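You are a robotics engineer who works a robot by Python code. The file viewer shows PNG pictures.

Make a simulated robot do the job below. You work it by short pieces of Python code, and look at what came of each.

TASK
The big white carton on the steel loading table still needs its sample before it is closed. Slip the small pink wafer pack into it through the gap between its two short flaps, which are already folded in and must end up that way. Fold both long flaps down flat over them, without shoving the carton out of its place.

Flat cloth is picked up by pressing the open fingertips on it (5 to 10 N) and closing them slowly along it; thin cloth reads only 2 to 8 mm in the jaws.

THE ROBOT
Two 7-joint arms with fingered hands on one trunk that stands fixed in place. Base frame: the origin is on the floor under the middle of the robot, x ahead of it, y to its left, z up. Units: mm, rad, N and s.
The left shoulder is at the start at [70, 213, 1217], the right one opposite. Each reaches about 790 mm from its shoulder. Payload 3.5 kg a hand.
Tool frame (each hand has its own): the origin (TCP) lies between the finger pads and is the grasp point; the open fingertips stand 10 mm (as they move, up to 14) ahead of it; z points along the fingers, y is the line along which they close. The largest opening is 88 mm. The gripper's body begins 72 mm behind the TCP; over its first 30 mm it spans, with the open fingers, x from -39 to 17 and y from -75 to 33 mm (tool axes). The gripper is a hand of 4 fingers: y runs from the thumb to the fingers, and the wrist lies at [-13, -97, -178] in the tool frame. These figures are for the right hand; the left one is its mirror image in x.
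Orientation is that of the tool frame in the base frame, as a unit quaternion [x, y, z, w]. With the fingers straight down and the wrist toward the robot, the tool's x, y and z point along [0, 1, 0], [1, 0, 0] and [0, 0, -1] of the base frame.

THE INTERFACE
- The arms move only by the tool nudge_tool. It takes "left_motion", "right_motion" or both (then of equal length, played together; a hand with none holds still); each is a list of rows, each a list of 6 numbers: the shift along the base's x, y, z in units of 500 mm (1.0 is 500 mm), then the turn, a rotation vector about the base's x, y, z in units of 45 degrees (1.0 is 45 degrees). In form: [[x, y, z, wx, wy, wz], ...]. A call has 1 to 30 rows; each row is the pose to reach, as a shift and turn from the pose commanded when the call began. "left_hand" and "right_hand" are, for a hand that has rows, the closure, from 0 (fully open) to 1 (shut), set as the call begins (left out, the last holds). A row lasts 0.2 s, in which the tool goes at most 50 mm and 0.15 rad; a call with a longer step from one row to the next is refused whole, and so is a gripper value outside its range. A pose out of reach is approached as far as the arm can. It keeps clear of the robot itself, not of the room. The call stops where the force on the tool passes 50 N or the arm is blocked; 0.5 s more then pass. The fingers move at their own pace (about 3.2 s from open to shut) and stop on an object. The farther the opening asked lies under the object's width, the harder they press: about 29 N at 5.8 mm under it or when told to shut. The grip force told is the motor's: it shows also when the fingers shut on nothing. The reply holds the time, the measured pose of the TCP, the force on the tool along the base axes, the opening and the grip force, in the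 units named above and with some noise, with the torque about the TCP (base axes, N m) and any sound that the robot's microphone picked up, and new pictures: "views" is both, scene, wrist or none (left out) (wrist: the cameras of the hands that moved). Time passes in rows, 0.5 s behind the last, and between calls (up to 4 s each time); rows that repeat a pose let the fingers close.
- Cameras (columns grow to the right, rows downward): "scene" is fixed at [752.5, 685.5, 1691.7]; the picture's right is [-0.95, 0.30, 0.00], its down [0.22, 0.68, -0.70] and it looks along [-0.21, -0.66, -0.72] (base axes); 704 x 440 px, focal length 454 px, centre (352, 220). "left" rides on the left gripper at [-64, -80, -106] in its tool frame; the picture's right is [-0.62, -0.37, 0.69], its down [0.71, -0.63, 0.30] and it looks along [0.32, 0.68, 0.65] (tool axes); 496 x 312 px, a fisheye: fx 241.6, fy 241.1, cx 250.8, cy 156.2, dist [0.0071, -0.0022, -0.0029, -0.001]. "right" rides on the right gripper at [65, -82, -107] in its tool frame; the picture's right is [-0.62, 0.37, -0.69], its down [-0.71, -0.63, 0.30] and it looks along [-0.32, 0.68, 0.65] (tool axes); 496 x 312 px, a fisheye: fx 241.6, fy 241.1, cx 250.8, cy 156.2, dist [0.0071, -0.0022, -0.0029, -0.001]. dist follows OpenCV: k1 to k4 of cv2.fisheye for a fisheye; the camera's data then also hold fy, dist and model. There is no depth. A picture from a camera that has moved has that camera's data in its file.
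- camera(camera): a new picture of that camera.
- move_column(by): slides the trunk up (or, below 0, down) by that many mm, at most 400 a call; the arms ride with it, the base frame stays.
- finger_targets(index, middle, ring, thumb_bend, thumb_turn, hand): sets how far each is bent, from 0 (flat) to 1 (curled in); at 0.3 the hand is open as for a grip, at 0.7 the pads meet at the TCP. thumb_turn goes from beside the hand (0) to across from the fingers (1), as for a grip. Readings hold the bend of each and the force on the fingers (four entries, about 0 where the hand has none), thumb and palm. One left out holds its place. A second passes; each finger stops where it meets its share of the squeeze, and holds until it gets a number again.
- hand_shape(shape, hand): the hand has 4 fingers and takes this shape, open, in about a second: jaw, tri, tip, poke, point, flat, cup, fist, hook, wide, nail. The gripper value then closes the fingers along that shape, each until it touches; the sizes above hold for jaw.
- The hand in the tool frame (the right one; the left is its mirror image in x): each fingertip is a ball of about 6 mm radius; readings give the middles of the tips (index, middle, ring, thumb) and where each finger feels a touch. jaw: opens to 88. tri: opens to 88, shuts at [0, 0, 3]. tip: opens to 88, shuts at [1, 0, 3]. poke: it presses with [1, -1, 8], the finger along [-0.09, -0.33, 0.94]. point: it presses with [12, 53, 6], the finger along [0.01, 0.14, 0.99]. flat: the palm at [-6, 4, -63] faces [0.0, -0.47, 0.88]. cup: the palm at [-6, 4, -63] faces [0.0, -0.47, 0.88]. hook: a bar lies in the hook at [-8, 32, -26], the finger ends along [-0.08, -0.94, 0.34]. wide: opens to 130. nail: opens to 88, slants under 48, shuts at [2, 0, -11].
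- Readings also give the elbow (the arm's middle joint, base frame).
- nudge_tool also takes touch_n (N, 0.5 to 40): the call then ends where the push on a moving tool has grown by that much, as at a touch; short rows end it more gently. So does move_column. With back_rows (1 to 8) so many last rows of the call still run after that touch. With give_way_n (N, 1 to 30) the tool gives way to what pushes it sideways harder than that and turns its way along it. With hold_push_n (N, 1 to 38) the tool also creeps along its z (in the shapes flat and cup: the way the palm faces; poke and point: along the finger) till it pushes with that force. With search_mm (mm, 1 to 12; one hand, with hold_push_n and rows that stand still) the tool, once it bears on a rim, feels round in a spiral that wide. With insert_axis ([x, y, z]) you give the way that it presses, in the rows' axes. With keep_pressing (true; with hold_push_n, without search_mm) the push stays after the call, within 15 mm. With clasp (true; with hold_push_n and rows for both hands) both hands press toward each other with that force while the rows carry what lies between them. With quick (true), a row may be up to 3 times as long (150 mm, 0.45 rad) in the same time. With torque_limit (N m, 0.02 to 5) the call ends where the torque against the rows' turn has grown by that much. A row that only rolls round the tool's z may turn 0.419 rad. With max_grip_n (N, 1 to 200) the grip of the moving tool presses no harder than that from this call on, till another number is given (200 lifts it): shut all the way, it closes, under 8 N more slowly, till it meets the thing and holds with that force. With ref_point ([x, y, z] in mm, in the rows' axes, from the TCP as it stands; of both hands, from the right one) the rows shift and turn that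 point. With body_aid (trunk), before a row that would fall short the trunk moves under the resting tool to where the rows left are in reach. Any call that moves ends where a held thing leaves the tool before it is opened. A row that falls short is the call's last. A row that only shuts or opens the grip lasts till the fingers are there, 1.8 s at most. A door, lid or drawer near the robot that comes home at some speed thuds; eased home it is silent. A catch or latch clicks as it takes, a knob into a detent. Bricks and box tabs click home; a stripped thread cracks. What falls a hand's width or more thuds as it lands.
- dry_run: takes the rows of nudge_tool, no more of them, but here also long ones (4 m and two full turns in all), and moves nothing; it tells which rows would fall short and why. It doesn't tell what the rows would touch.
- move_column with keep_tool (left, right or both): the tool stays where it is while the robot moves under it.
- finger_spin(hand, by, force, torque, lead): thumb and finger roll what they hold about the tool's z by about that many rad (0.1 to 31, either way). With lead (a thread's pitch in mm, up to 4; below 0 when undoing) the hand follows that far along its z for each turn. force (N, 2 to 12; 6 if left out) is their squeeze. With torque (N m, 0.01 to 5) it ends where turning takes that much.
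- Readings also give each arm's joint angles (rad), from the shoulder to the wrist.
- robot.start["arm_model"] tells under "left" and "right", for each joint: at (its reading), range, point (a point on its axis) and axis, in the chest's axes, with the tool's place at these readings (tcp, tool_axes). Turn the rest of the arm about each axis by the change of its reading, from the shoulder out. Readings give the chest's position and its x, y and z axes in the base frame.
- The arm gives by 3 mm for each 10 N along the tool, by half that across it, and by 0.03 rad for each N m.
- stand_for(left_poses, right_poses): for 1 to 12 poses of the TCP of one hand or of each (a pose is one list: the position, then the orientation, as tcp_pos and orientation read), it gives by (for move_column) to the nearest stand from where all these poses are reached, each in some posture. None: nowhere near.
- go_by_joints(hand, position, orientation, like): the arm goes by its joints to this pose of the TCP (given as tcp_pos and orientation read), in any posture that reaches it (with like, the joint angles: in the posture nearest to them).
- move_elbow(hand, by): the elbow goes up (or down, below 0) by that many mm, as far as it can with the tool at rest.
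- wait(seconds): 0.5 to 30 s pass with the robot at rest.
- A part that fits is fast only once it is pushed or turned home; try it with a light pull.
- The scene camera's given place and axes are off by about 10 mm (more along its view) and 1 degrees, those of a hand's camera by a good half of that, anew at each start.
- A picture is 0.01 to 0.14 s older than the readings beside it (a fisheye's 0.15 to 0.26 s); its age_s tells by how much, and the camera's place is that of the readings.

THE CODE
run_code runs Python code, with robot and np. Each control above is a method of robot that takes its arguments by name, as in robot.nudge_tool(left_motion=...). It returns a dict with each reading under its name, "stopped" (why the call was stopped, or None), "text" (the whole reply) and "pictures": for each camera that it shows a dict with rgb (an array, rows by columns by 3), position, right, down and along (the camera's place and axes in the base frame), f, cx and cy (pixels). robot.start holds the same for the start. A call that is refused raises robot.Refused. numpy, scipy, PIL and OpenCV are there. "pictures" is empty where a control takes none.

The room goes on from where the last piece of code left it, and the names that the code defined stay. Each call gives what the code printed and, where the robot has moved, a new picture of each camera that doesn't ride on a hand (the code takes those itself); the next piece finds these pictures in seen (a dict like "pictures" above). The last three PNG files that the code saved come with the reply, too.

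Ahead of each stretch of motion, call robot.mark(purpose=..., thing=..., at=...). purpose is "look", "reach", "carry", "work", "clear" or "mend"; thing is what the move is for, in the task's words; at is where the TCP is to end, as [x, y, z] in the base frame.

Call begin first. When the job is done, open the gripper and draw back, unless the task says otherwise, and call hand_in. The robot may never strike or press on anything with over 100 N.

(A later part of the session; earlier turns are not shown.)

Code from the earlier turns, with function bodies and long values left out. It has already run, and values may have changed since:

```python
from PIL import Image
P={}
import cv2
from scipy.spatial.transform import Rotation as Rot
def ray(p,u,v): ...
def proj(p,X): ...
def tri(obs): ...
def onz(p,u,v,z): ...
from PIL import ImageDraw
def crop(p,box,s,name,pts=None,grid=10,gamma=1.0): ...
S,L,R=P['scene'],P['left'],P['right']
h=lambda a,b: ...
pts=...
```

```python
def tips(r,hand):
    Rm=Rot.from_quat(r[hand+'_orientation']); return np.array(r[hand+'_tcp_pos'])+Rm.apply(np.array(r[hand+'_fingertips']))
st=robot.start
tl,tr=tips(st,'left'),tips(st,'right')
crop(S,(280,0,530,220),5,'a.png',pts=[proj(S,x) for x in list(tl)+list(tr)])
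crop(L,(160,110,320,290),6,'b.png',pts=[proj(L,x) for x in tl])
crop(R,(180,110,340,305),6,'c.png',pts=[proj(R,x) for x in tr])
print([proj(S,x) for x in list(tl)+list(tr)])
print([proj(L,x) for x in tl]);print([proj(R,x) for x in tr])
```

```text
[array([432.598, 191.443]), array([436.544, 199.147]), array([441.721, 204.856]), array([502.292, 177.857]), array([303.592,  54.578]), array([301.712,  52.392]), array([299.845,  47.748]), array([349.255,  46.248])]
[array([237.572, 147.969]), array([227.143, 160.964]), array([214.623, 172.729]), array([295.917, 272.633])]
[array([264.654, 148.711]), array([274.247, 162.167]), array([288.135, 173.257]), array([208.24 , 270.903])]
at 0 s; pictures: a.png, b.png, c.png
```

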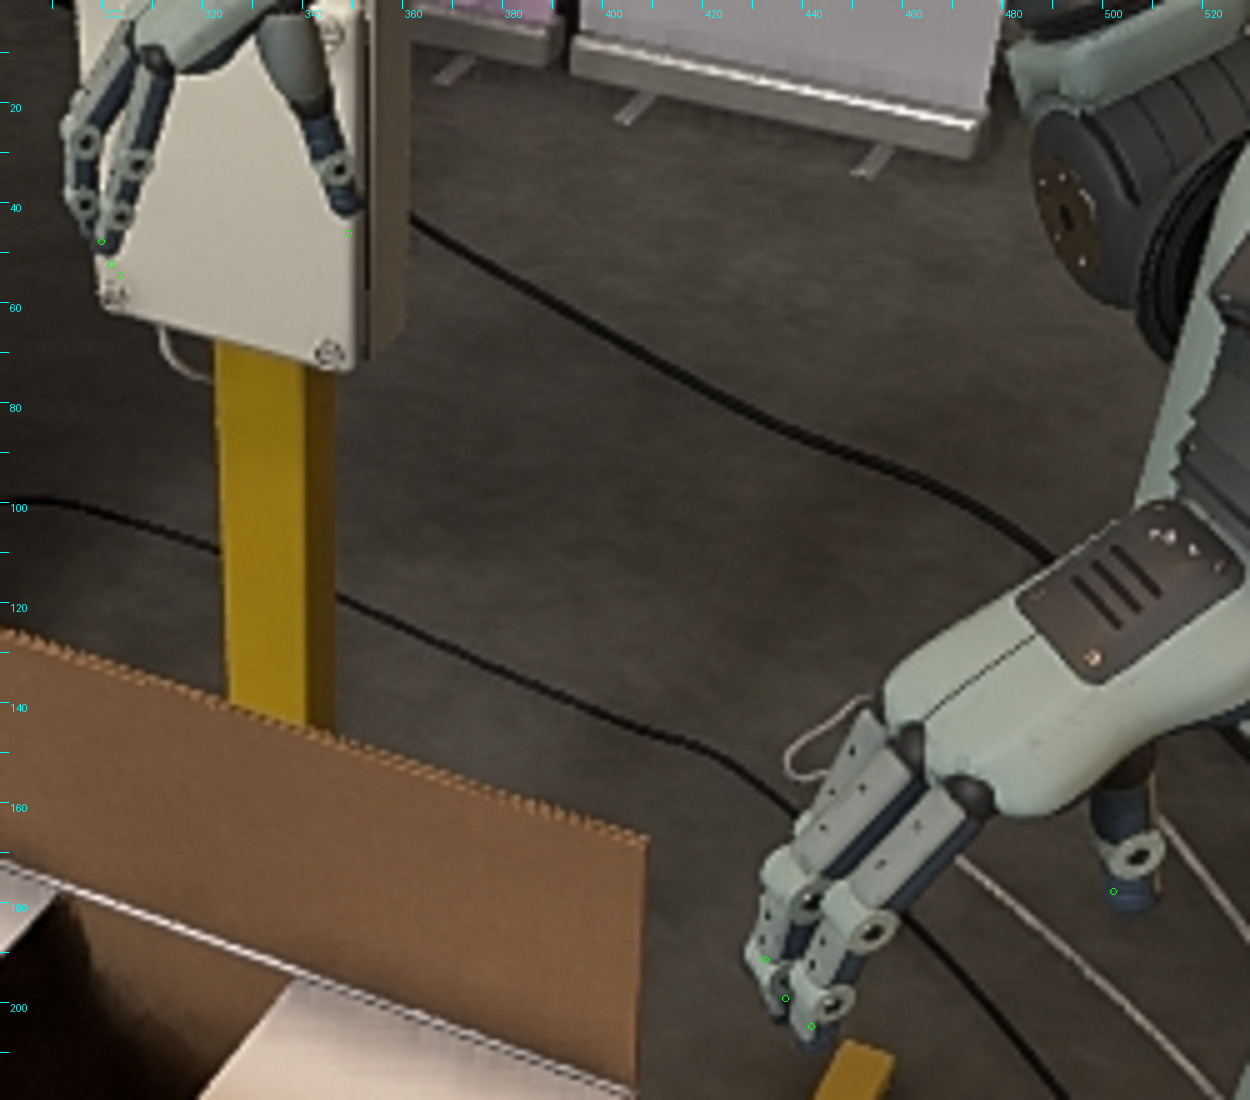

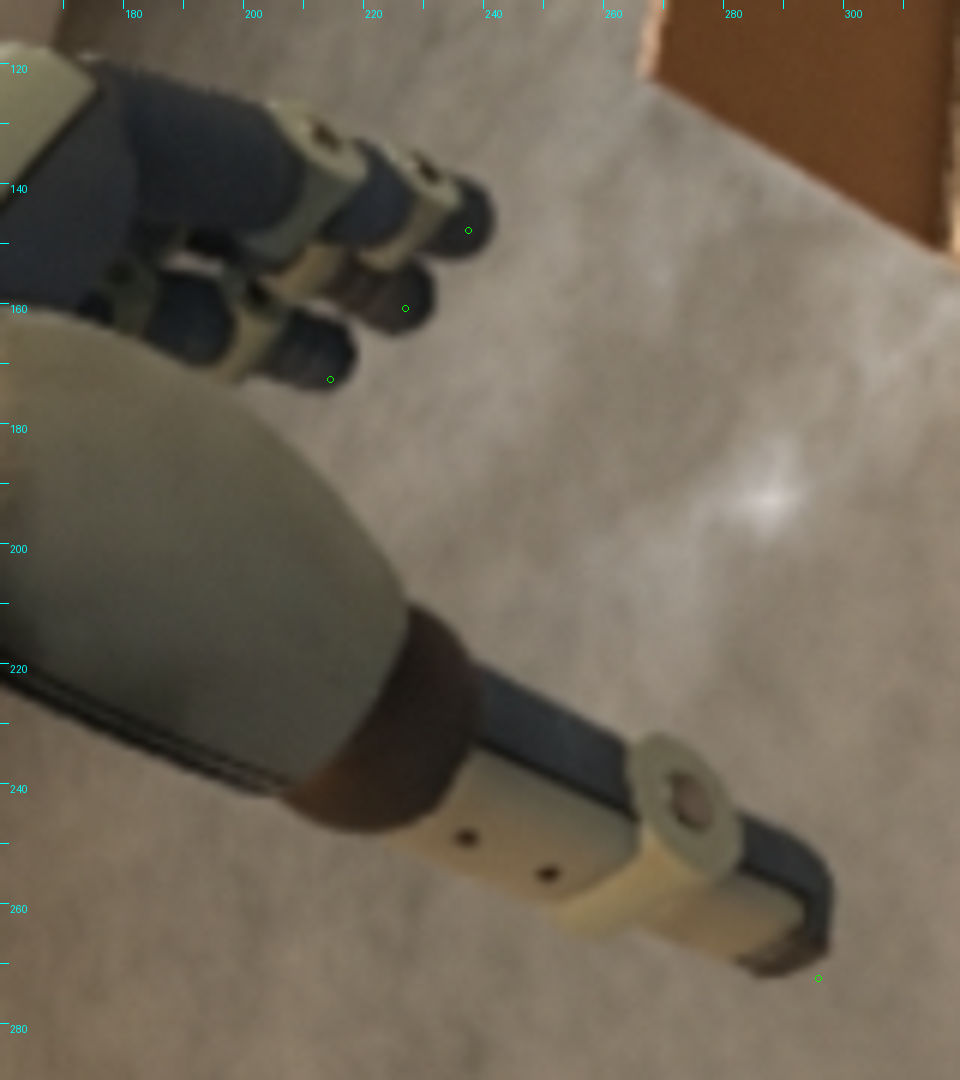

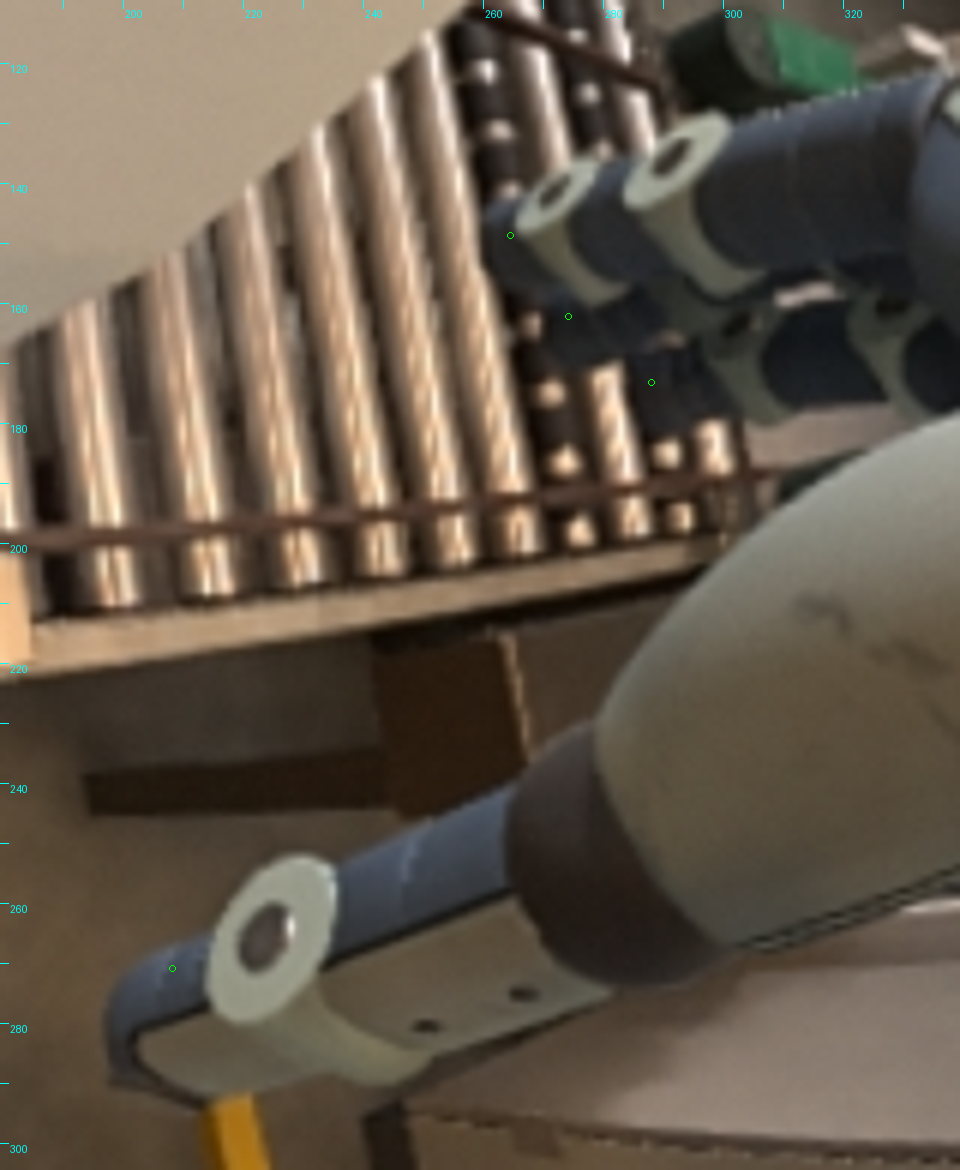

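```python
from scipy.optimize import least_squares
def corr(p,c):
    # c: 3 shift + 3 rot in camera axes
    B=np.array([p['right'],p['down'],p['along']]).T
    q=dict(p); q['position']=p['position']+B@c[:3]
    B2=B@Rot.from_rotvec(c[3:]).as_matrix()
    q['right'],q['down'],q['along']=B2.T
    return q
def cp(box,s,X,Y): return (box[0]+X/s-.5, box[1]+Y/s-.5)
Sa=lambda X,Y:cp((95,90),6,X,Y); Sb=lambda X,Y:cp((270,150),6,X,Y); Sc=lambda X,Y:cp((150,290),5,X,Y)
La=lambda X,Y:cp((255,0),5,X,Y); Ra=lambda X,Y:cp((0,0),5,X,Y)
Sp=lambda X,Y:cp((390,340),10,X,Y); Lp=lambda X,Y:cp((360,210),10,X,Y)
names=['cx','cy','yaw','Lx','W','zt','zb','fl','an','af','g','px','py','pyaw','pl','pw','pz','ph','f1x','f1y','f2x','f2y']
x0=dict(cx=705,cy=50,yaw=-0.81,Lx=430,W=295,zt=1020,zb=680,fl=147,an=0,af=0,g=125,px=447,py=335,pyaw=.3,pl=115,pw=60,pz=742,ph=20,f1x=425,f1y=118,f2x=622,f2y=305)
def model(m):
    u=np.array([np.cos(m['yaw']),np.sin(m['yaw']),0]); v=np.array([-u[1],u[0],0]); z=np.array([0,0,1.]); c=np.array([m['cx'],m['cy'],0])
    B=lambda a,b,h:c+a*u+b*v+h*z
    a=m['Lx']/2;b=m['W']/2;zt=m['zt'];zb=m['zb'];fl=m['fl'];g=m['g']/2
    o={}
    for n,s in (('L',-1),('R',1)):
        o['nh'+n]=B(s*a,-b,zt);o['fh'+n]=B(s*a,b,zt);o['nb'+n]=B(s*a,-b,zb);o['fb'+n]=B(s*a,b,zb)
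        o['nt'+n]=B(s*(a-1),-b+2-fl*np.sin(m['an']),zt+fl*np.cos(m['an']))
        o['ft'+n]=B(s*(a-1),b-2+fl*np.sin(m['af']),zt+fl*np.cos(m['af']))
        o['gn'+n]=B(s*g,-b+6,zt-1);o['gf'+n]=B(s*g,b-6,zt-1)
    pu=np.array([np.cos(m['pyaw']),np.sin(m['pyaw']),0]);pv=np.array([-pu[1],pu[0],0]);pc=np.array([m['px'],m['py'],m['pz']])
    o['p1']=pc+pu*m['pl']/2-pv*m['pw']/2;o['p2']=pc-pu*m['pl']/2-pv*m['pw']/2;o['p3']=pc-pu*m['pl']/2+pv*m['pw']/2;o['p4']=pc+pu*m['pl']/2+pv*m['pw']/2
    o['p4b']=o['p4']-z*m['ph'];o['p1b']=o['p1']-z*m['ph']
    o['f1']=np.array([m['f1x'],m['f1y'],m['pz']-m['ph']]);o['f2']=np.array([m['f2x'],m['f2y'],m['pz']-m['ph']])
    return o
OBS=[('S','ntR',Sa(728,92)),('S','nhR',Sa(852,398)),('S','ftR',Sa(80,568)),('S','fhR',Sa(265,930)),('S','gnR',Sa(1180,533)),
('S','gnL',Sb(412,277)),('S','nhL',Sb(822,412)),('S','ntL',Sb(838,106)),('S','ftL',Sb(369,793)),('S','fhL',Sb(385,1135)),
('S','fbL',Sc(936,676)),('S','fbR',Sc(200,270)),('S','f1',Sc(1294,65)),('S','f2',Sc(1037,550)),
('L','ftL',La(63,615)),('L','fhL',La(313,767)),('L','nhL',La(1112,703)),('L','ntL',La(1055,460)),('L','gfL',La(342,433)),('L','gfR',La(352,240)),('L','fhR',La(347,47)),('L','gnL',La(1003,303)),
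('L','f1',La(1060,963)),('L','f2',La(590,965)),
('R','ntR',Ra(1308,532)),('R','nhR',Ra(1035,768)),('R','fhR',Ra(977,178)),('R','gfR',Ra(688,92)),('R','gfL',Ra(440,22)),('R','nbR',Ra(705,945)),('R','nbL',Ra(42,945)),
('S','p1',Sp(196,508)),('S','p2',Sp(626,197)),('S','p3',Sp(815,403)),('S','p4',Sp(377,742)),('S','p4b',Sp(369,778)),('S','p1b',Sp(190,548)),
('L','p1',Lp(293,150)),('L','p2',Lp(657,390)),('L','p3',Lp(530,592)),('L','p4',Lp(172,343))]
KN=[('S',tl[3],(505,177.5),1.5),('S',tl[2],(442,206),1.5),('S',tr[3],(348.5,40.5),1.5),('S',tr[0],(301.5,48),1.5),
('L',tl[0],(235,145.5),1.5),('L',tl[1],(225,158.5),1.5),('L',tl[2],(212,168),1.5),('L',tl[3],(288,260),3),
('R',tr[0],(266.5,151),2),('R',tr[1],(277,164),2),('R',tr[2],(291,175.5),2),('R',tr[3],(208,280),3)]
CAM={'S':S,'L':L,'R':R}; CI={'S':0,'L':1,'R':2}
def fit():
    def res(x):
        m=dict(zip(names,x[:len(names)])); cs=x[len(names):].reshape(3,6); o=model(m)
        cam={k:corr(CAM[k],cs[CI[k[0]]]) for k in CAM}
        r=[]
        for k,n,uv in OBS: r+=list((proj(cam[k],o[n])-uv)/0.7)
        for k,X,uv,s in KN: r+=list((proj(cam[k],X)-uv)/s)
        r+=list(cs[0]/[7,7,12,.012,.012,.012])
        for i in (1,2): r+=list(cs[i]/[4,4,6,.007,.007,.007])
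        return np.array(r)
    s=least_squares(res,np.r_[[x0[n] for n in names],np.zeros(18)],x_scale='jac',loss='soft_l1')
    cov=np.linalg.inv(s.jac.T@s.jac); sd=np.sqrt(np.diag(cov))
    m=dict(zip(names,s.x)); cs=s.x[len(names):].reshape(3,6)
    for n,v,e in zip(names,s.x,sd): print(n,round(v,3),'+-',round(e,3))
    print(cs); r=res(s.x)
    print([(k,n,np.round(r[2*i:2*i+2]*.7,1).tolist()) for i,(k,n,uv) in enumerate(OBS) if np.abs(r[2*i:2*i+2]).max()>1.2]); print(r[2*len(OBS):])
    return m,cs
M,CS=fit()
O=model(M)
for k in O: print(k,O[k])
Lc=corr(L,CS[1]);Sc_=corr(S,CS[0])
for z in (680,700,750,800): print(z,proj(Lc,[*O['fbR'][:2],z]))
```

```text
cx 700.59 +- 1.916
cy 44.034 +- 1.59
yaw -0.783 +- 0.004
Lx 432.923 +- 2.409
W 308.166 +- 2.047
zt 1005.89 +- 2.792
zb 613.868 +- 6.133
fl 155.455 +- 1.626
an -0.16 +- 0.008
af 0.011 +- 0.009
g 118.933 +- 1.593
px 432.181 +- 2.318
py 332.716 +- 2.437
pyaw 0.31 +- 0.009
pl 124.875 +- 1.557
pw 59.19 +- 1.139
pz 732.495 +- 5.426
ph 19.492 +- 2.879
f1x 411.791 +- 2.63
f1y 107.186 +- 3.257
f2x 609.664 +- 2.414
f2y 302.309 +- 2.677
[[  2.6    -4.981  21.414  -0.01    0.003  -0.01 ]
 [  2.326  -0.337 -14.168  -0.013   0.004   0.006]
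 [ -1.431  -2.825   7.599  -0.009   0.003  -0.002]]
[('L', 'ntL', [0.1, -1.1]), ('L', 'gfL', [0.9, 0.4]), ('L', 'fhR', [-1.0, 0.4]), ('L', 'gnL', [1.4, 0.1]), ('R', 'nbR', [0.0, 1.3])]
[-0.189 -0.118 -0.174 -0.722 -0.204 -0.604 -0.239 -0.245 -0.253  0.314  0.047 -0.287  1.014  0.723 -0.305 -0.392 -0.015 -0.368 -0.341  0.083 -0.18   0.067
  0.014  0.173  0.371 -0.712  1.785 -0.799  0.262 -0.811  0.582 -0.084 -2.361 -1.845  0.574  0.793 -0.358 -0.706  1.267 -1.234  0.471 -0.261]
nhL [ 438.466   87.486 1005.89 ]
fhL [ 655.825  305.937 1005.89 ]
nbL [438.466  87.486 613.868]
fbL [655.825 305.937 613.868]
ntL [ 458.025  105.725 1159.366]
ftL [ 656.308  305.005 1161.335]
gnL [ 553.988  -18.995 1004.89 ]
gfL [ 762.883  190.95  1004.89 ]
nhR [ 745.355 -217.869 1005.89 ]
fhR [ 962.714    0.582 1005.89 ]
nbR [ 745.355 -217.869  613.868]
fbR [962.714   0.582 613.868]
ntR [ 763.496 -198.219 1159.366]
ftR [ 961.78     1.061 1161.335]
gnR [ 638.296 -102.882 1004.89 ]
gfR [ 847.192  107.063 1004.89 ]
p1 [500.668 323.555 732.495]
p2 [381.732 285.502 732.495]
p3 [363.695 341.877 732.495]
p4 [482.631 379.93  732.495]
p4b [482.631 379.93  713.002]
p1b [500.668 323.555 713.002]
f1 [411.791 107.186 713.002]
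f2 [609.664 302.309 713.002]
680 [365.821  69.631]
700 [363.932  66.65 ]
750 [358.864  58.819]
800 [353.249  50.418]
at 0 s; pictures: none, as the robot has not moved
```

```python
from scipy.spatial.transform import Slerp
from scipy.interpolate import PchipInterpolator, CubicSpline
last=robot.camera(camera='scene')
print(last.keys())
last=robot.start
def pose(hand,r=None):
    r=r or last
    return np.array(r[hand+'_tcp_pos'],float),Rot.from_quat(r[hand+'_orientation'])
R0=Rot.from_matrix(np.array([[0,1,0],[1,0,0],[0,0,-1.]]).T)
def down(yaw_deg,pitch_deg=0,roll_deg=0):
    # pitch>0: fingers swing forward (toward tool y)
    return Rot.from_euler('z',yaw_deg,degrees=True)*Rot.from_euler('x',roll_deg,degrees=True)*Rot.from_euler('y',-pitch_deg,degrees=True)*R0
def path(start,wps,step=38,rstep=0.11,n=None,ease=True):
    ps=np.array([start[0]]+[w[0] for w in wps],float); rv=np.array([[0,0,0]]+[(w[1]*start[1].inv()).as_rotvec() for w in wps])
    d=np.maximum(np.linalg.norm(np.diff(ps,axis=0),axis=1)/step,np.linalg.norm(np.diff(rv,axis=0),axis=1)/rstep)+1e-6
    t=np.r_[0,np.cumsum(d)]; f=PchipInterpolator(t,np.c_[ps-ps[0],rv])
    if n is None: n=int(np.ceil(t[-1]))+(2 if ease else 0)
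    w=np.ones(n)
    if ease and n>=5: w[0]=w[-1]=.35;w[1]=w[-2]=.75
    s=np.cumsum(w)/w.sum()*t[-1]
    a=f(s); a[:,:3]/=500;a[:,3:]/=np.pi/4
    return a.tolist()
def show(r,hand):
    print('t',r['time'],'stopped',r['stopped'])
    for k in ['tcp_pos','orientation','wrist_force','wrist_torque','grip_width','grasp_force','finger forces','fingertips','joint angles','elbow']: print(' ',k,r[hand+'_'+k])
    print('  chest',r['chest position'])
    for l in r['text'].split('\n'):
        if not l.startswith(('left_','right_','time','chest','trunk')): print('  >',l)
def U(a,b,z):
    u=np.array([np.cos(M['yaw']),np.sin(M['yaw']),0]); v=np.array([-u[1],u[0],0]); return np.array([M['cx'],M['cy'],z])+a*u+b*v
def toU(X):
    u=np.array([np.cos(M['yaw']),np.sin(M['yaw']),0]); v=np.array([-u[1],u[0],0]); d=np.array(X)-[M['cx'],M['cy'],0]; return np.stack([d@u,d@v,d[...,2]],-1)
gy=np.degrees(M['pyaw'])-90
rows=path(pose('left'),[([429,332,830],down(gy)),([429,332,728],down(gy))])
print(len(rows)); print(robot.dry_run(left_motion=rows)['text'])
q=lambda p,Rr:list(map(float,p))+Rr.as_quat().tolist()
for nm,p,Rr in [('gap',U(0,0,950),down(-45)),('gapup',U(0,0,1080),down(-45)),('gap2',U(0,-30,950),down(-45)),('gapup3',U(0,0,1200),down(-45)),('far',U(-130,185,1130),down(45,20)),('far2',U(-100,185,1190),down(20,30))]:
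    print(nm,p,robot.stand_for(left_poses=[q(p,Rr)])['text'])
```

```text
dict_keys(['stopped', 'text', 'taken', 'pictures'])
18
every row is in reach
left fingertips at the last pose, as now bent (base frame): [[438.0, 283.0, 727.0], [452.0, 287.0, 726.0], [465.0, 291.0, 729.0], [413.0, 379.0, 728.0]]
gap [700.59   44.034 950.   ] by: None
gapup [ 700.59    44.034 1080.   ] by: None
gap2 [679.43   22.768 950.   ] by: -100.0
gapup3 [ 700.59    44.034 1200.   ] by: None
far [ 738.922  266.869 1130.   ] by: 0.0
far2 [ 760.189  245.709 1190.   ] by: 0.0
at 0 s; pictures: scene
```

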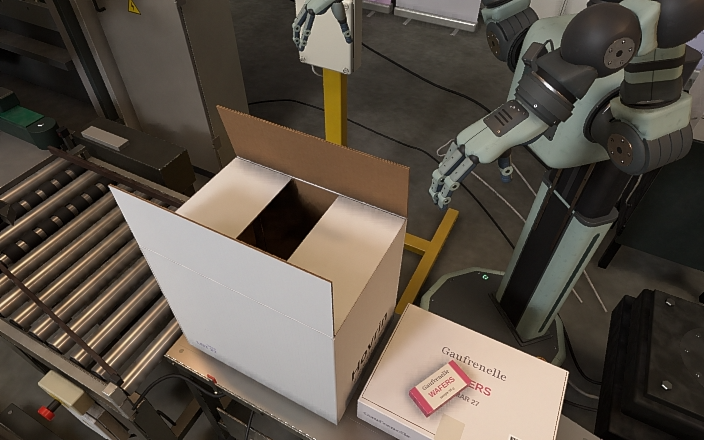

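```python
AM=robot.start['arm_model']
def fk(hand,qj,chest=None,axes=None):
    a=AM[hand]; chest=np.array(robot.start['chest position'] if chest is None else chest); A=np.array(robot.start['chest axes'] if axes is None else axes).T
    Rm=np.eye(3);t=np.zeros(3);pts=[]
    for i in range(7):
        p=np.array(a['point'][i]);ax=np.array(a['axis'][i]);ax=ax/np.linalg.norm(ax)
        pts.append(Rm@p+t)
        Ri=cv2.Rodrigues(ax*(qj[i]-a['at'][i]))[0]
        t=Rm@(p-Ri@p)+t;Rm=Rm@Ri
    tcp=Rm@np.array(a['tcp'])+t;T=Rm@np.array(a['tool_axes']).T
    return np.array(pts)@A.T+chest,A@tcp+chest,A@T
def ik(hand,p,Rr,q0,chest=None,w=0.3):
    rg=np.array(AM[hand]['range']);Rt=Rr.as_matrix();q0=np.clip(q0,rg[:,0]+.021,rg[:,1]-.021)
    def res(qq):
        _,t,T=fk(hand,qq,chest);return np.r_[t-p,300*cv2.Rodrigues(T@Rt.T)[0].ravel(),w*(qq-q0)]
    s=least_squares(res,q0,bounds=(rg[:,0]+.02,rg[:,1]-.02),max_nfev=60)
    return s.x,np.linalg.norm(s.fun[:6])
def flapdist(X,side,ang):
    # side -1 near, +1 far ; ang from vertical toward inside
    Q=toU(X);h=np.array([side*(M['W']/2-2),M['zt']]);d=np.array([-side*np.sin(ang),np.cos(ang)])
    rel=Q[...,1:]-h;s=np.clip(rel@d,0,M['fl']);e=rel-s[...,None]*d
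    du=np.maximum(np.abs(Q[...,0])-M['Lx']/2,0)
    return np.sqrt((e**2).sum(-1)+du**2)
def seg(a,b,n=20): return a+np.linspace(0,1,n)[:,None]*(b-a)
ql=np.array(st['left_joint angles'])
qg,e=ik('left',np.array([429,332,728.]),down(gy),ql); print(qg,e,fk('left',qg)[0][3])
import time
for cz in (1216,1276):
  for (u0,v0,z0,yaw,pit) in [(0,-30,990,-45,0),(0,-30,960,-45,0),(0,-20,990,-45,10),(0,-20,970,-45,10),(0,0,990,-45,15),(5,0,1000,-45,20),(5,10,1000,-45,25),(0,0,990,-35,10),(0,10,1000,-35,15)]:
    ch=[2.4,.4,cz];out=[]
    for q0 in ([2,0.0,-0.3,.6,-1,-.6,0],[1.6,.3,-1.5,.6,0,-.6,0],[1.6,.3,-1.5,.6,-1,-.6,0],[1.2,0,-2.5,.6,1,-.6,0],[1.2,0,0,.6,0,0,0]):
        qq,e=ik('left',U(u0,v0,z0),down(yaw,pit),np.array(q0,float),ch);pp=fk('left',qq,ch)[0]
        out.append((round(e),np.round(pp[3]).astype(int).tolist(),round(flapdist(seg(pp[3],pp[5]),-1,.16).min())))
    print(cz,(u0,v0,z0,yaw,pit),out)
```

```text
[ 1.388  0.465 -0.331  1.047 -1.095 -0.221 -1.337] 0.0010392574949491323 [ 319.543  354.152 1142.266]
1216 (0, -30, 990, -45, 0) [(0, [358, 160, 1258], 66), (0, [358, 162, 1262], 68), (0, [364, 186, 1197], 52), (0, [359, 152, 1223], 48), (0, [358, 175, 1274], 76)]
1216 (0, -30, 960, -45, 0) [(0, [360, 163, 1242], 50), (0, [362, 163, 1214], 40), (0, [362, 183, 1183], 44), (0, [360, 155, 1207], 34), (0, [361, 179, 1254], 59)]
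1216 (0, -20, 990, -45, 10) [(0, [356, 170, 1277], 72), (0, [356, 170, 1276], 71), (13, [365, 203, 1196], 69), (0, [352, 127, 1238], 44), (0, [358, 198, 1283], 82)]
1216 (0, -20, 970, -45, 10) [(0, [359, 172, 1263], 62), (0, [359, 168, 1261], 60), (12, [364, 203, 1184], 67), (0, [353, 127, 1224], 32), (0, [361, 203, 1269], 75)]
1216 (0, 0, 990, -45, 15) [(0, [361, 191, 1265], 82), (0, [361, 182, 1261], 78), (0, [360, 161, 1247], 65), (0, [354, 130, 1219], 41), (0, [361, 218, 1269], 93)]
1216 (5, 0, 1000, -45, 20) [(0, [360, 197, 1270], 86), (0, [360, 192, 1268], 84), (0, [358, 159, 1253], 66), (0, [353, 128, 1229], 45), (0, [360, 225, 1272], 97)]
1216 (5, 10, 1000, -45, 25) [(0, [363, 208, 1259], 93), (0, [363, 205, 1258], 91), (0, [362, 186, 1253], 81), (0, [353, 129, 1220], 44), (0, [361, 241, 1259], 107)]
1216 (0, 0, 990, -35, 10) [(0, [353, 161, 1285], 71), (0, [352, 154, 1281], 67), (18, [365, 199, 1199], 67), (0, [349, 123, 1256], 51), (0, [356, 194, 1290], 81)]
1216 (0, 10, 1000, -35, 15) [(0, [353, 170, 1290], 77), (0, [353, 164, 1288], 75), (25, [365, 209, 1194], 79), (0, [348, 123, 1262], 55), (0, [355, 205, 1294], 88)]
1276 (0, -30, 990, -45, 0) [(0, [362, 166, 1279], 77), (0, [358, 185, 1214], 56), (0, [359, 182, 1224], 59), (0, [359, 156, 1249], 61), (0, [363, 178, 1289], 83)]
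1276 (0, -30, 960, -45, 0) [(0, [362, 169, 1253], 56), (0, [350, 180, 1188], 41), (0, [356, 176, 1212], 44), (0, [356, 153, 1230], 41), (0, [363, 174, 1260], 60)]
1276 (0, -20, 990, -45, 10) [(0, [363, 176, 1291], 80), (0, [361, 161, 1282], 72), (8, [360, 203, 1220], 71), (0, [353, 129, 1253], 51), (0, [365, 201, 1296], 87)]
1276 (0, -20, 970, -45, 10) [(0, [364, 178, 1272], 68), (0, [358, 151, 1249], 50), (6, [358, 202, 1208], 65), (0, [351, 130, 1235], 37), (0, [365, 194, 1277], 75)]
1276 (0, 0, 990, -45, 15) [(0, [365, 195, 1274], 87), (0, [365, 191, 1272], 84), (0, [363, 174, 1260], 75), (0, [351, 130, 1234], 47), (0, [366, 209, 1278], 93)]
1276 (5, 0, 1000, -45, 20) [(0, [366, 202, 1280], 91), (0, [364, 182, 1273], 81), (0, [362, 170, 1267], 76), (0, [352, 129, 1245], 51), (0, [366, 224, 1281], 99)]
1276 (5, 10, 1000, -45, 25) [(0, [366, 215, 1265], 97), (0, [365, 207, 1263], 93), (0, [365, 192, 1259], 86), (0, [316, 124, 1139], 43), (0, [365, 237, 1265], 106)]
1276 (0, 0, 990, -35, 10) [(0, [361, 163, 1299], 77), (0, [354, 129, 1275], 60), (14, [361, 199, 1222], 70), (0, [352, 125, 1270], 57), (0, [364, 196, 1303], 86)]
1276 (0, 10, 1000, -35, 15) [(0, [361, 171, 1304], 83), (0, [360, 161, 1301], 80), (21, [360, 209, 1216], 80), (0, [352, 124, 1277], 61), (0, [364, 208, 1307], 94)]
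at 0 s; pictures: none, as the robot has not moved
```

```python
robot.mark(purpose='reach',thing='small pink wafer pack',at=[429,332,728])
rows=path(pose('left'),[([429,332,800],down(gy))],step=42,rstep=.12)
last=robot.nudge_tool(left_motion=rows,left_hand=0.0); show(last,'left')
L1=robot.camera(camera='left')['pictures']['left']; r1=last
L1c=corr(L1,CS[1])
pp=[proj(L1c,O[k]) for k in ['p1','p2','p3','p4','p4b','f1','f2','nbL','fbL']]; print(pp)
crop(L1,(0,0,496,312),3,'a.png',pts=pp)
```

```text
t 3.9 stopped None
  tcp_pos [427.7, 330.6, 804.2]
  orientation [0.988, 0.154, -0.001, -0.001]
  wrist_force [0.3, 0.7, 0.9]
  wrist_torque [0.01, 0.0, -0.01]
  grip_width 87.6
  grasp_force 0.1
  finger forces [0.0, 0.0, 0.1, 0.0, 0.0, 0.0]
  fingertips [[-5.2, 49.3, 1.8], [8.8, 50.1, 2.7], [22.6, 49.8, 0.2], [-0.4, -49.9, 0.7]]
  joint angles [1.67, 0.393, -0.527, 1.381, -1.168, -0.201, -1.408]
  elbow [337.6, 336.2, 1218.5]
  chest [3.3, 1.8, 1216.5]
  > left joints allow a turn about the tool's z of: [2.443, -5.76]
[array([247.154, 229.759]), array([333.005, 143.632]), array([375.759, 190.661]), array([270.285, 278.489]), array([282.548, 276.863]), array([275.096,  61.681]), array([201.696, 239.085]), array([296.042,  94.45 ]), array([232.212, 251.474])]
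at 4 s; pictures: scene, a.png
```

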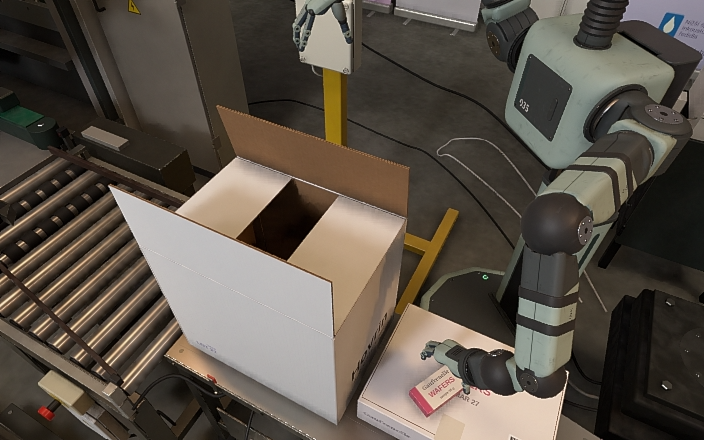

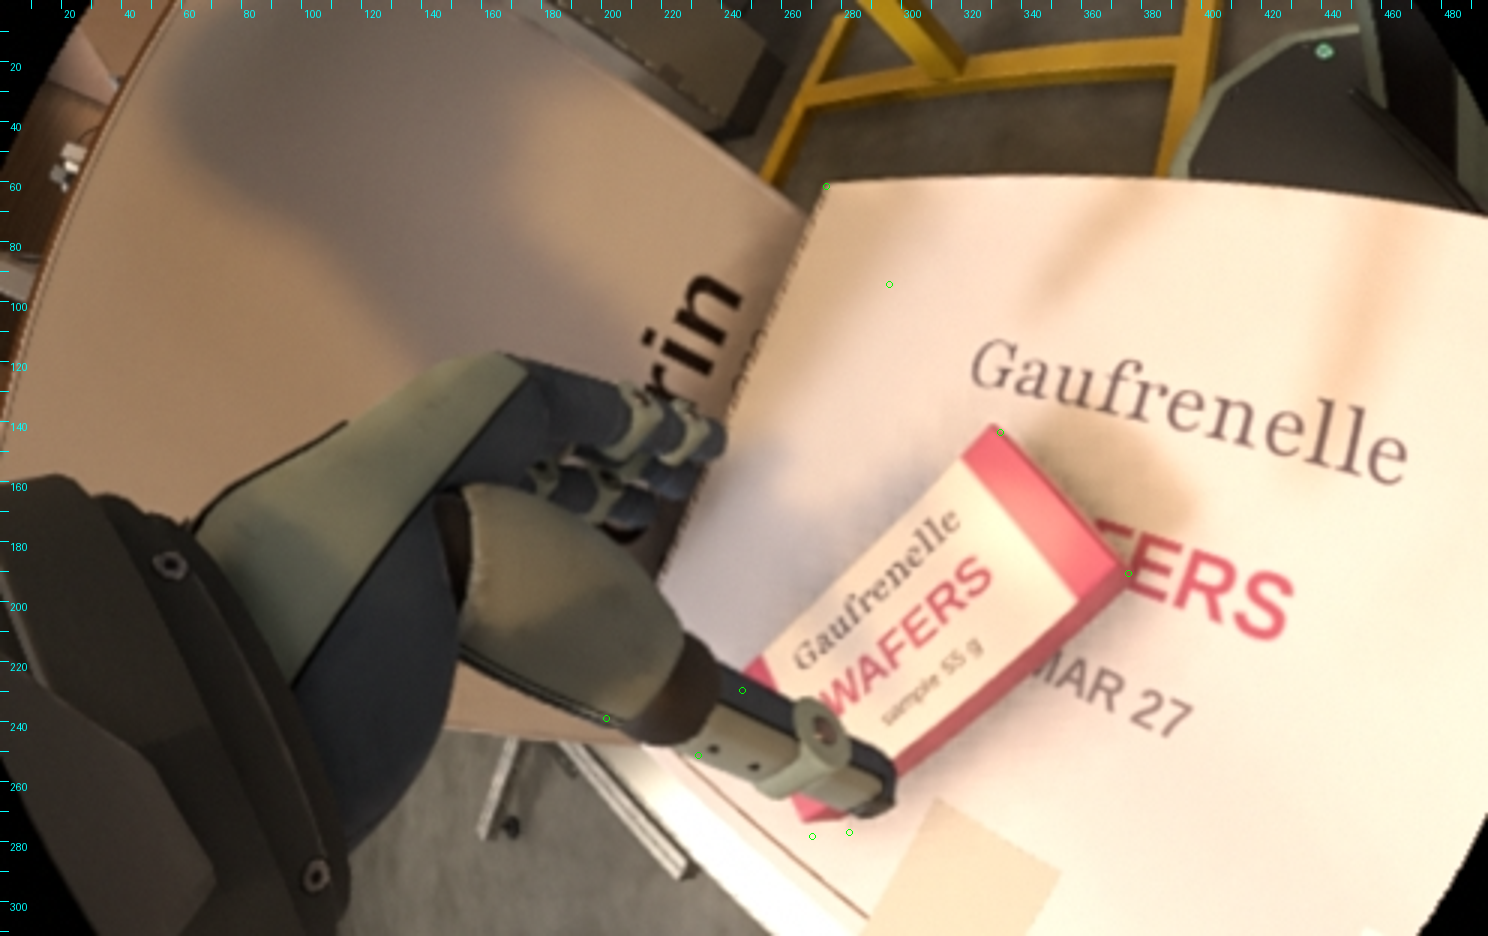

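```python
c3=lambda X,Y:(X/3-.5,Y/3-.5)
CAM['L1']=L1
OBS+=[('L1','p2',c3(993,423)),('L1','p3',c3(1122,565)),('L1','p4',c3(803,822)),('L1','f1',c3(827,183))]
M,CS=fit();O=model(M)
print(L1['position'])
def tcp_from_cam(p,hand):
    p0=P[hand];t0,Q0=pose(hand,robot.start)
    B0=np.array([p0['right'],p0['down'],p0['along']]).T;B=np.array([p['right'],p['down'],p['along']]).T
    D=Rot.from_matrix(B@np.linalg.inv(B0))
    return p['position']+D.apply(t0-p0['position']),D*Q0
t,Q=tcp_from_cam(L1,'left');print(t,Q.as_quat())
t,Q=tcp_from_cam(robot.camera(camera='left')['pictures']['left'],'left');print(t,Q.as_quat())
crop(seen['scene'],(400,180,620,430),5,'a.png')
```

```text
cx 699.223 +- 1.349
cy 43.704 +- 1.408
yaw -0.781 +- 0.004
Lx 431.18 +- 1.704
W 306.911 +- 1.516
zt 1007.855 +- 1.764
zb 618.774 +- 4.057
fl 154.42 +- 1.235
an -0.16 +- 0.007
af 0.014 +- 0.008
g 118.282 +- 1.543
px 431.515 +- 1.063
py 329.873 +- 1.328
pyaw 0.302 +- 0.007
pl 123.994 +- 1.11
pw 59.044 +- 0.821
pz 735.156 +- 1.992
ph 21.873 +- 2.05
f1x 410.753 +- 1.316
f1y 104.498 +- 2.327
f2x 608.244 +- 1.766
f2y 299.454 +- 2.219
[[  4.047  -4.557  25.024  -0.007   0.002  -0.01 ]
 [  2.254  -0.294 -15.047  -0.013   0.006   0.002]
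 [ -1.436  -2.66    7.346  -0.007   0.003  -0.002]]
[('L', 'fhL', [-0.8, -0.2]), ('L', 'ntL', [0.1, -1.0]), ('L', 'gfL', [0.9, 0.4]), ('L', 'fhR', [-0.9, 0.5]), ('L', 'gnL', [1.3, 0.4]), ('R', 'nhR', [0.9, -0.8]), ('R', 'nbR', [0.2, 1.3]), ('L1', 'p4', [0.4, 1.2])]
[ 0.075  0.255 -0.217 -0.279 -0.262 -0.412 -0.409 -0.066 -0.411  0.269 -0.112 -0.387  0.861  0.57  -0.579 -0.59   0.004 -0.324 -0.331  0.124 -0.181  0.105
  0.034  0.095  0.578 -0.651  2.085 -0.609  0.167 -0.869  0.564 -0.074 -2.508 -1.843  0.823  0.334 -0.359 -0.665  1.224 -1.053  0.439 -0.319]
[340.4 386.5 908.7]
[426.616 329.317 802.075] [ 0.988  0.154 -0.001 -0.   ]
[426.616 329.317 802.075] [ 0.988  0.154 -0.001 -0.   ]
at 4 s; pictures: a.png
```

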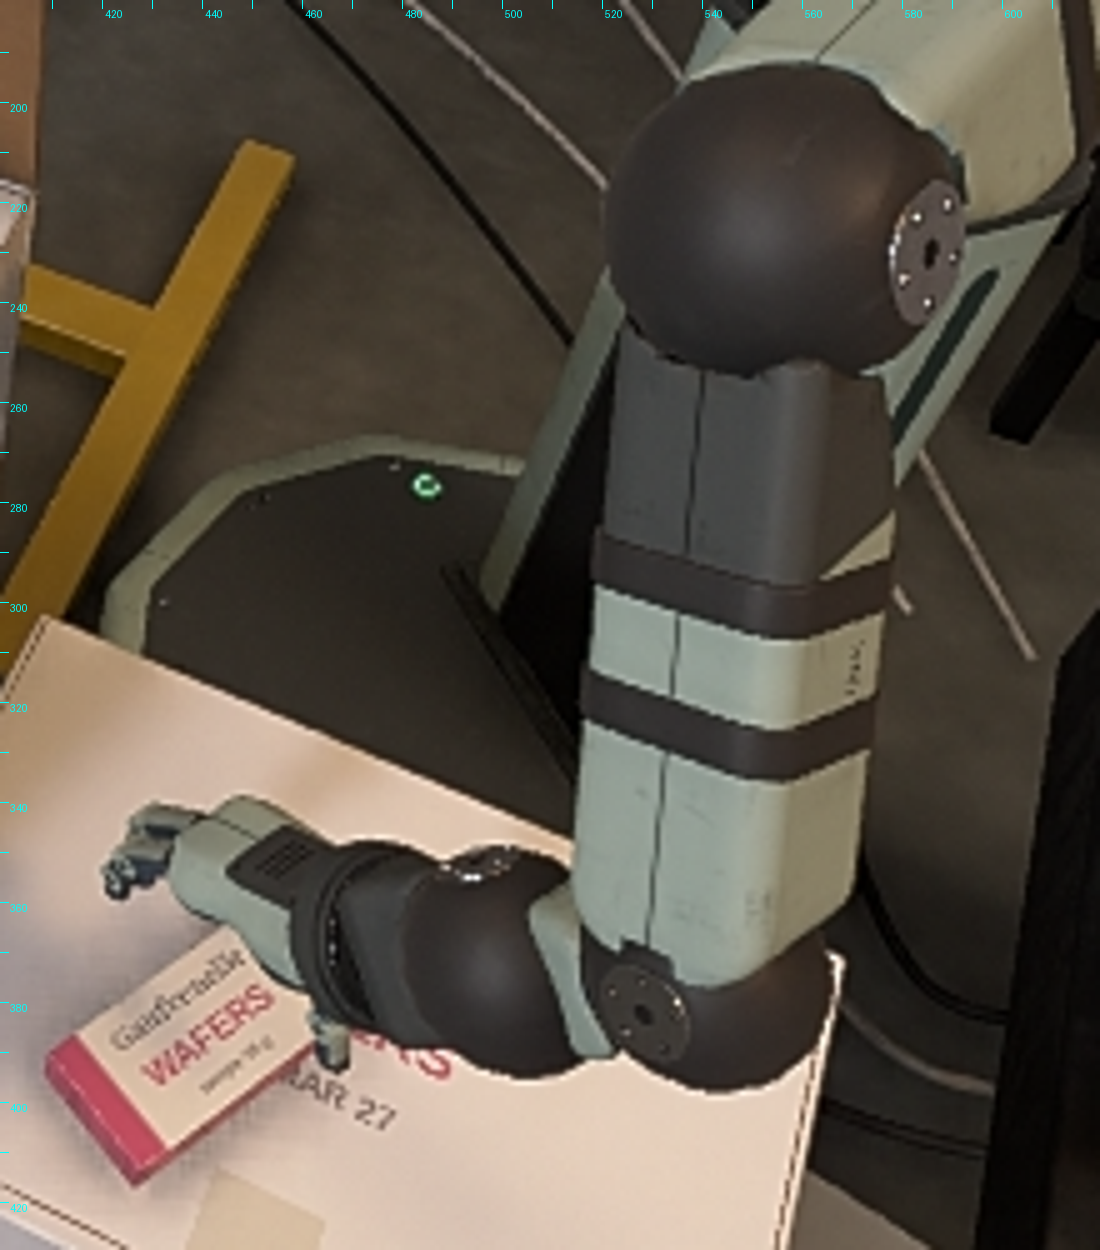

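```python
def now(hand):
    return tcp_from_cam(robot.camera(camera=hand)['pictures'][hand],hand)
gy=np.degrees(M['pyaw'])-90
robot.mark(purpose='reach',thing='small pink wafer pack',at=[428,329,729])
rows=path(now('left'),[([428,329,729],down(gy))],n=5)
last=robot.nudge_tool(left_motion=rows,left_hand=0.08); show(last,'left')
if abs(last['left_wrist_force'][2])<3:
    last=robot.nudge_tool(left_motion=[[0]*6],left_hand=1.0,max_grip_n=9); show(last,'left')
L2=robot.camera(camera='left')['pictures']['left']
crop(L2,(0,0,496,312),3,'a.png')
```

```text
t 5.4 stopped None
  tcp_pos [428.9, 331.6, 728.3]
  orientation [0.988, 0.154, -0.001, -0.001]
  wrist_force [0.0, 0.3, 0.5]
  wrist_torque [0.0, 0.0, 0.0]
  grip_width 79.6
  grasp_force 0.2
  finger forces [0.0, 0.0, 0.0, 0.0, 0.0, 0.0]
  fingertips [[-4.7, 45.4, 4.2], [8.8, 46.8, 2.8], [22.8, 47.1, 1.1], [-0.4, -46.8, 2.1]]
  joint angles [1.398, 0.454, -0.36, 1.073, -1.11, -0.199, -1.342]
  elbow [322.4, 350.7, 1146.4]
  chest [3.3, 1.7, 1216.5]
  > left joints allow a turn about the tool's z of: [2.443, -3.665]
t 7.1 stopped None
  tcp_pos [428.8, 331.7, 728.7]
  orientation [0.988, 0.154, -0.001, -0.001]
  wrist_force [-0.7, -0.2, 0.2]
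  wrist_torque [0.02, 0.02, -0.04]
  grip_width 62.5
  grasp_force 9.1
  finger forces [0.7, 4.5, 1.5, 0.0, 6.6, 0.1]
  fingertips [[-4.5, 40.0, 5.2], [9.1, 36.8, 3.3], [22.5, 37.8, -0.8], [-1.2, -31.1, 3.3]]
  joint angles [1.4, 0.454, -0.36, 1.075, -1.112, -0.199, -1.344]
  elbow [322.4, 350.7, 1146.4]
  chest [3.1, 1.9, 1216.5]
  > left joints allow a turn about the tool's z of: [2.443, -3.665]
at 7 s; pictures: scene, a.png
```

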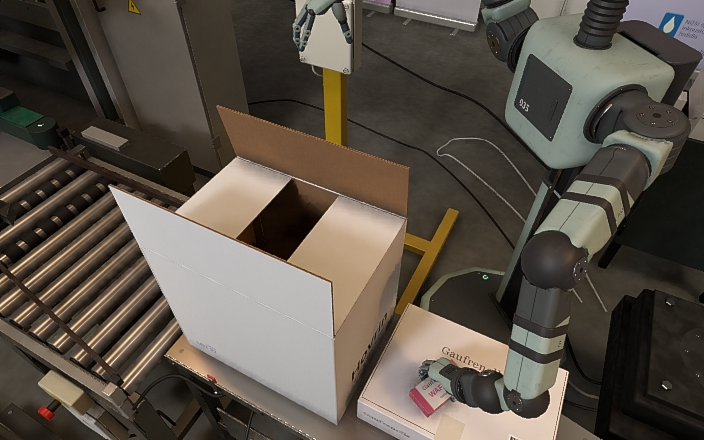

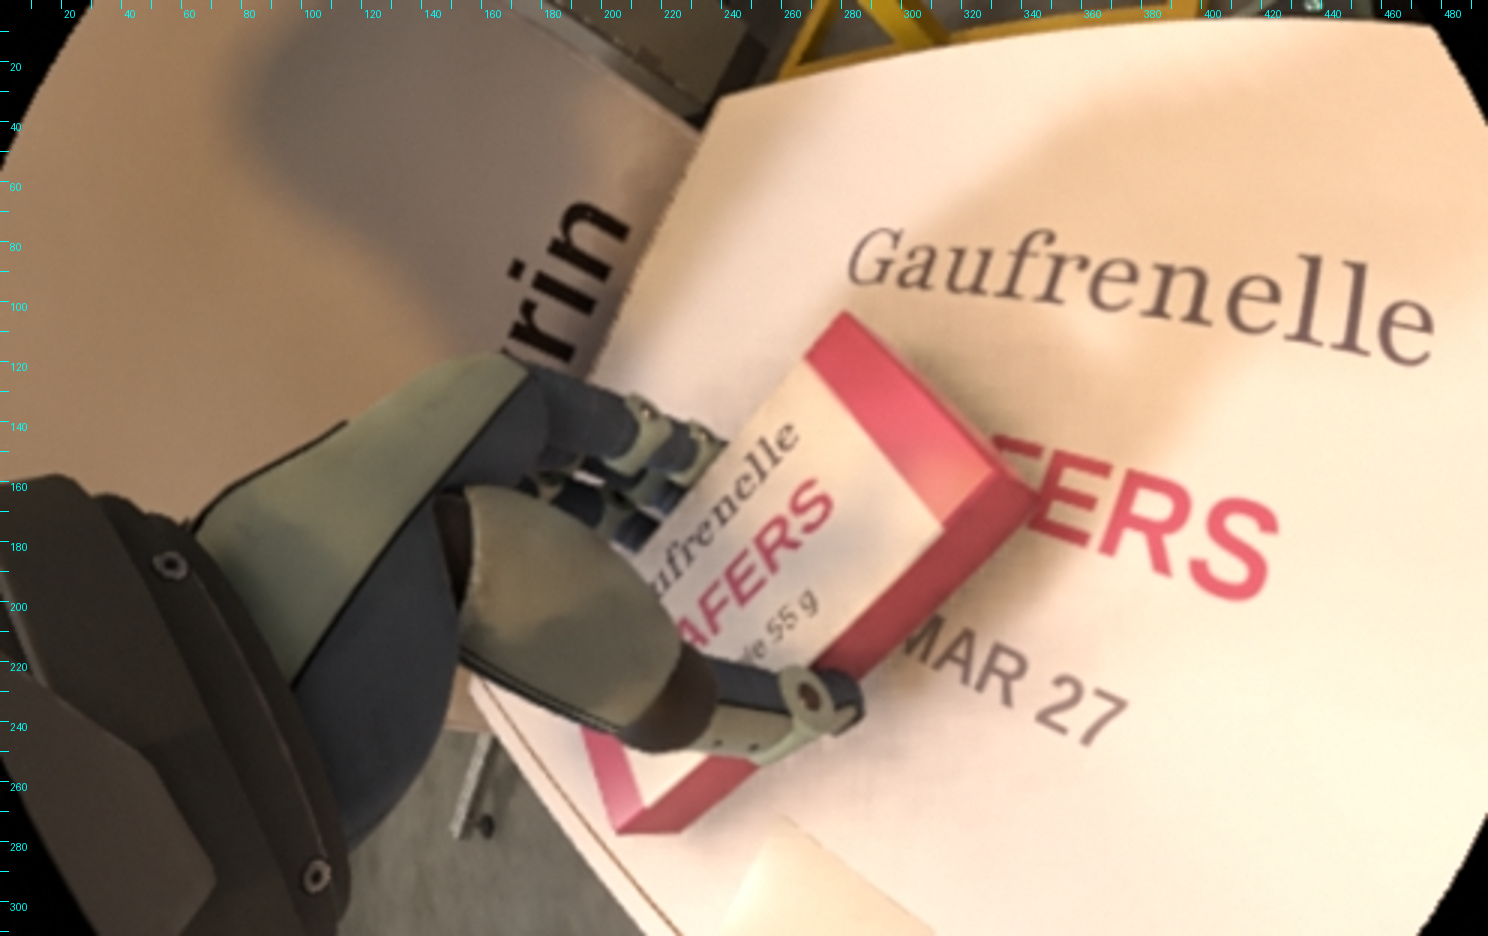

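```python
def rows2poses(start,rows):
    return [(start[0]+np.array(r[:3])*500,Rot.from_rotvec(np.array(r[3:])*np.pi/4)*start[1]) for r in rows]
def sim(hand,start,rows,q0,chest=None,angs=(.16,0)):
    qq=np.array(q0,float)
    for i,(p,Rr) in enumerate(rows2poses(start,rows)):
        qq,e=ik(hand,p,Rr,qq,chest);pp=fk(hand,qq,chest)[0]
        arm=np.r_[seg(pp[3],pp[5]),seg(pp[5],pp[6]),seg(pp[6],p+Rr.apply([0,-30,-90]))]
        print(i,np.round(toU(p)),'err',round(e,1),'q',np.round(qq,2),'elb',np.round(pp[3]),'near',round(flapdist(arm,-1,angs[0]).min()),'far',round(flapdist(arm,1,angs[1]).min()))
    return qq
cy=np.degrees(M['yaw'])
s0=now('left')
wps=[(U(-390,14,860),down(gy+3,2)),(U(-350,12,1035),down(-58,8)),(U(-215,10,1095),down(-49,13)),(U(0,5,1070),down(cy,16))]
rows=path(s0,wps,step=38)
qq=sim('left',s0,rows,last['left_joint angles'])
print(robot.dry_run(left_motion=rows)['text'])
rows2=path(s0,wps+[(U(2,0,985),down(cy,14))],step=38)
print(robot.dry_run(left_motion=rows2)['text'])
sim('left',wps[-1],path(wps[-1],[(U(2,0,985),down(cy,14))]),qq)
```

```text
0 [-393.   13.  741.] err 0.0 q [ 1.44  0.44 -0.38  1.11 -1.12 -0.2  -1.34] elb [ 326.  349. 1155.] near 277 far 281
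1 [-393.   13.  769.] err 0.0 q [ 1.54  0.42 -0.44  1.23 -1.14 -0.2  -1.36] elb [ 332.  346. 1183.] near 272 far 270
2 [-392.   13.  807.] err 0.0 q [ 1.67  0.4  -0.51  1.36 -1.17 -0.2  -1.38] elb [ 336.  342. 1217.] near 272 far 259
3 [-391.   14.  843.] err 0.0 q [ 1.78  0.38 -0.57  1.47 -1.2  -0.22 -1.38] elb [ 336.  339. 1249.] near 275 far 250
4 [-389.   14.  881.] err 0.0 q [ 1.9   0.37 -0.63  1.56 -1.22 -0.25 -1.37] elb [ 332.  335. 1281.] near 274 far 242
5 [-384.   14.  922.] err 0.0 q [ 2.02  0.34 -0.68  1.64 -1.25 -0.27 -1.33] elb [ 325.  328. 1314.] near 268 far 236
6 [-376.   14.  962.] err 0.0 q [ 2.13  0.3  -0.73  1.71 -1.28 -0.29 -1.27] elb [ 315.  320. 1344.] near 259 far 233
7 [-366.   13.  999.] err 0.0 q [ 2.23  0.27 -0.76  1.75 -1.3  -0.3  -1.2 ] elb [ 303.  310. 1370.] near 248 far 227
8 [-354.   12. 1028.] err 0.0 q [ 2.3   0.23 -0.77  1.78 -1.32 -0.29 -1.12] elb [ 294.  300. 1389.] near 236 far 221
9 [-336.   12. 1050.] err 0.0 q [ 2.34  0.19 -0.77  1.79 -1.32 -0.26 -1.03] elb [ 290.  288. 1401.] near 221 far 209
10 [-304.   11. 1070.] err 0.0 q [ 2.36  0.12 -0.74  1.77 -1.32 -0.2  -0.91] elb [ 288.  268. 1408.] near 197 far 189
11 [-264.   11. 1086.] err 0.0 q [ 2.36  0.04 -0.7   1.72 -1.31 -0.13 -0.77] elb [ 291.  245. 1411.] near 172 far 166
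12 [-225.   10. 1095.] err 0.0 q [ 2.34 -0.03 -0.66  1.65 -1.28 -0.06 -0.63] elb [ 297.  224. 1406.] near 153 far 150
13 [-189.   10. 1095.] err 0.0 q [ 2.31 -0.08 -0.63  1.57 -1.25  0.   -0.52] elb [ 304.  207. 1397.] near 142 far 141
14 [-153.    9. 1094.] err 0.0 q [ 2.27 -0.12 -0.59  1.48 -1.19  0.04 -0.41] elb [ 311.  194. 1388.] near 138 far 137
15 [-117.    8. 1092.] err 0.0 q [ 2.23 -0.15 -0.54  1.37 -1.12  0.05 -0.3 ] elb [ 317.  184. 1376.] near 137 far 135
16 [ -80.    7. 1088.] err 0.0 q [ 2.17 -0.16 -0.48  1.24 -1.03  0.03 -0.21] elb [ 325.  179. 1362.] near 135 far 136
17 [ -42.    6. 1082.] err 0.0 q [ 2.1  -0.17 -0.43  1.07 -0.95 -0.01 -0.11] elb [ 336.  176. 1341.] near 133 far 136
18 [ -13.    5. 1074.] err 0.0 q [ 2.01 -0.16 -0.39  0.9  -0.89 -0.06 -0.04] elb [ 346.  176. 1318.] near 125 far 135
19 [   0.    5. 1070.] err 0.0 q [ 1.96 -0.16 -0.37  0.8  -0.86 -0.1  -0.01] elb [ 350.  178. 1303.] near 118 far 135
every row is in reach
left fingertips at the last pose, as now bent (base frame): [[728.0, 17.0, 1076.0], [735.0, 30.0, 1077.0], [744.0, 40.0, 1080.0], [682.0, 69.0, 1058.0]]
every row is in reach
left fingertips at the last pose, as now bent (base frame): [[726.0, 12.0, 990.0], [733.0, 25.0, 991.0], [742.0, 35.0, 994.0], [679.0, 64.0, 974.0]]
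0 [   0.    4. 1061.] err 0.0 q [ 1.95 -0.16 -0.36  0.81 -0.84 -0.1  -0.03] elb [ 352.  177. 1299.] near 112 far 135
1 [   1.    3. 1041.] err 0.0 q [ 1.92 -0.15 -0.33  0.81 -0.81 -0.1  -0.06] elb [ 354.  178. 1290.] near 101 far 136
2 [   1.    2. 1014.] err 0.0 q [ 1.87 -0.14 -0.28  0.8  -0.76 -0.1  -0.11] elb [ 358.  179. 1276.] near 88 far 137
3 [  2.   1. 994.] err 0.0 q [ 1.83 -0.13 -0.24  0.79 -0.73 -0.11 -0.16] elb [ 360.  181. 1264.] near 79 far 138
4 [  2.  -0. 985.] err 0.0 q [ 1.81 -0.13 -0.23  0.78 -0.71 -0.12 -0.17] elb [ 361.  182. 1258.] near 76 far 139
at 7 s; pictures: scene
```

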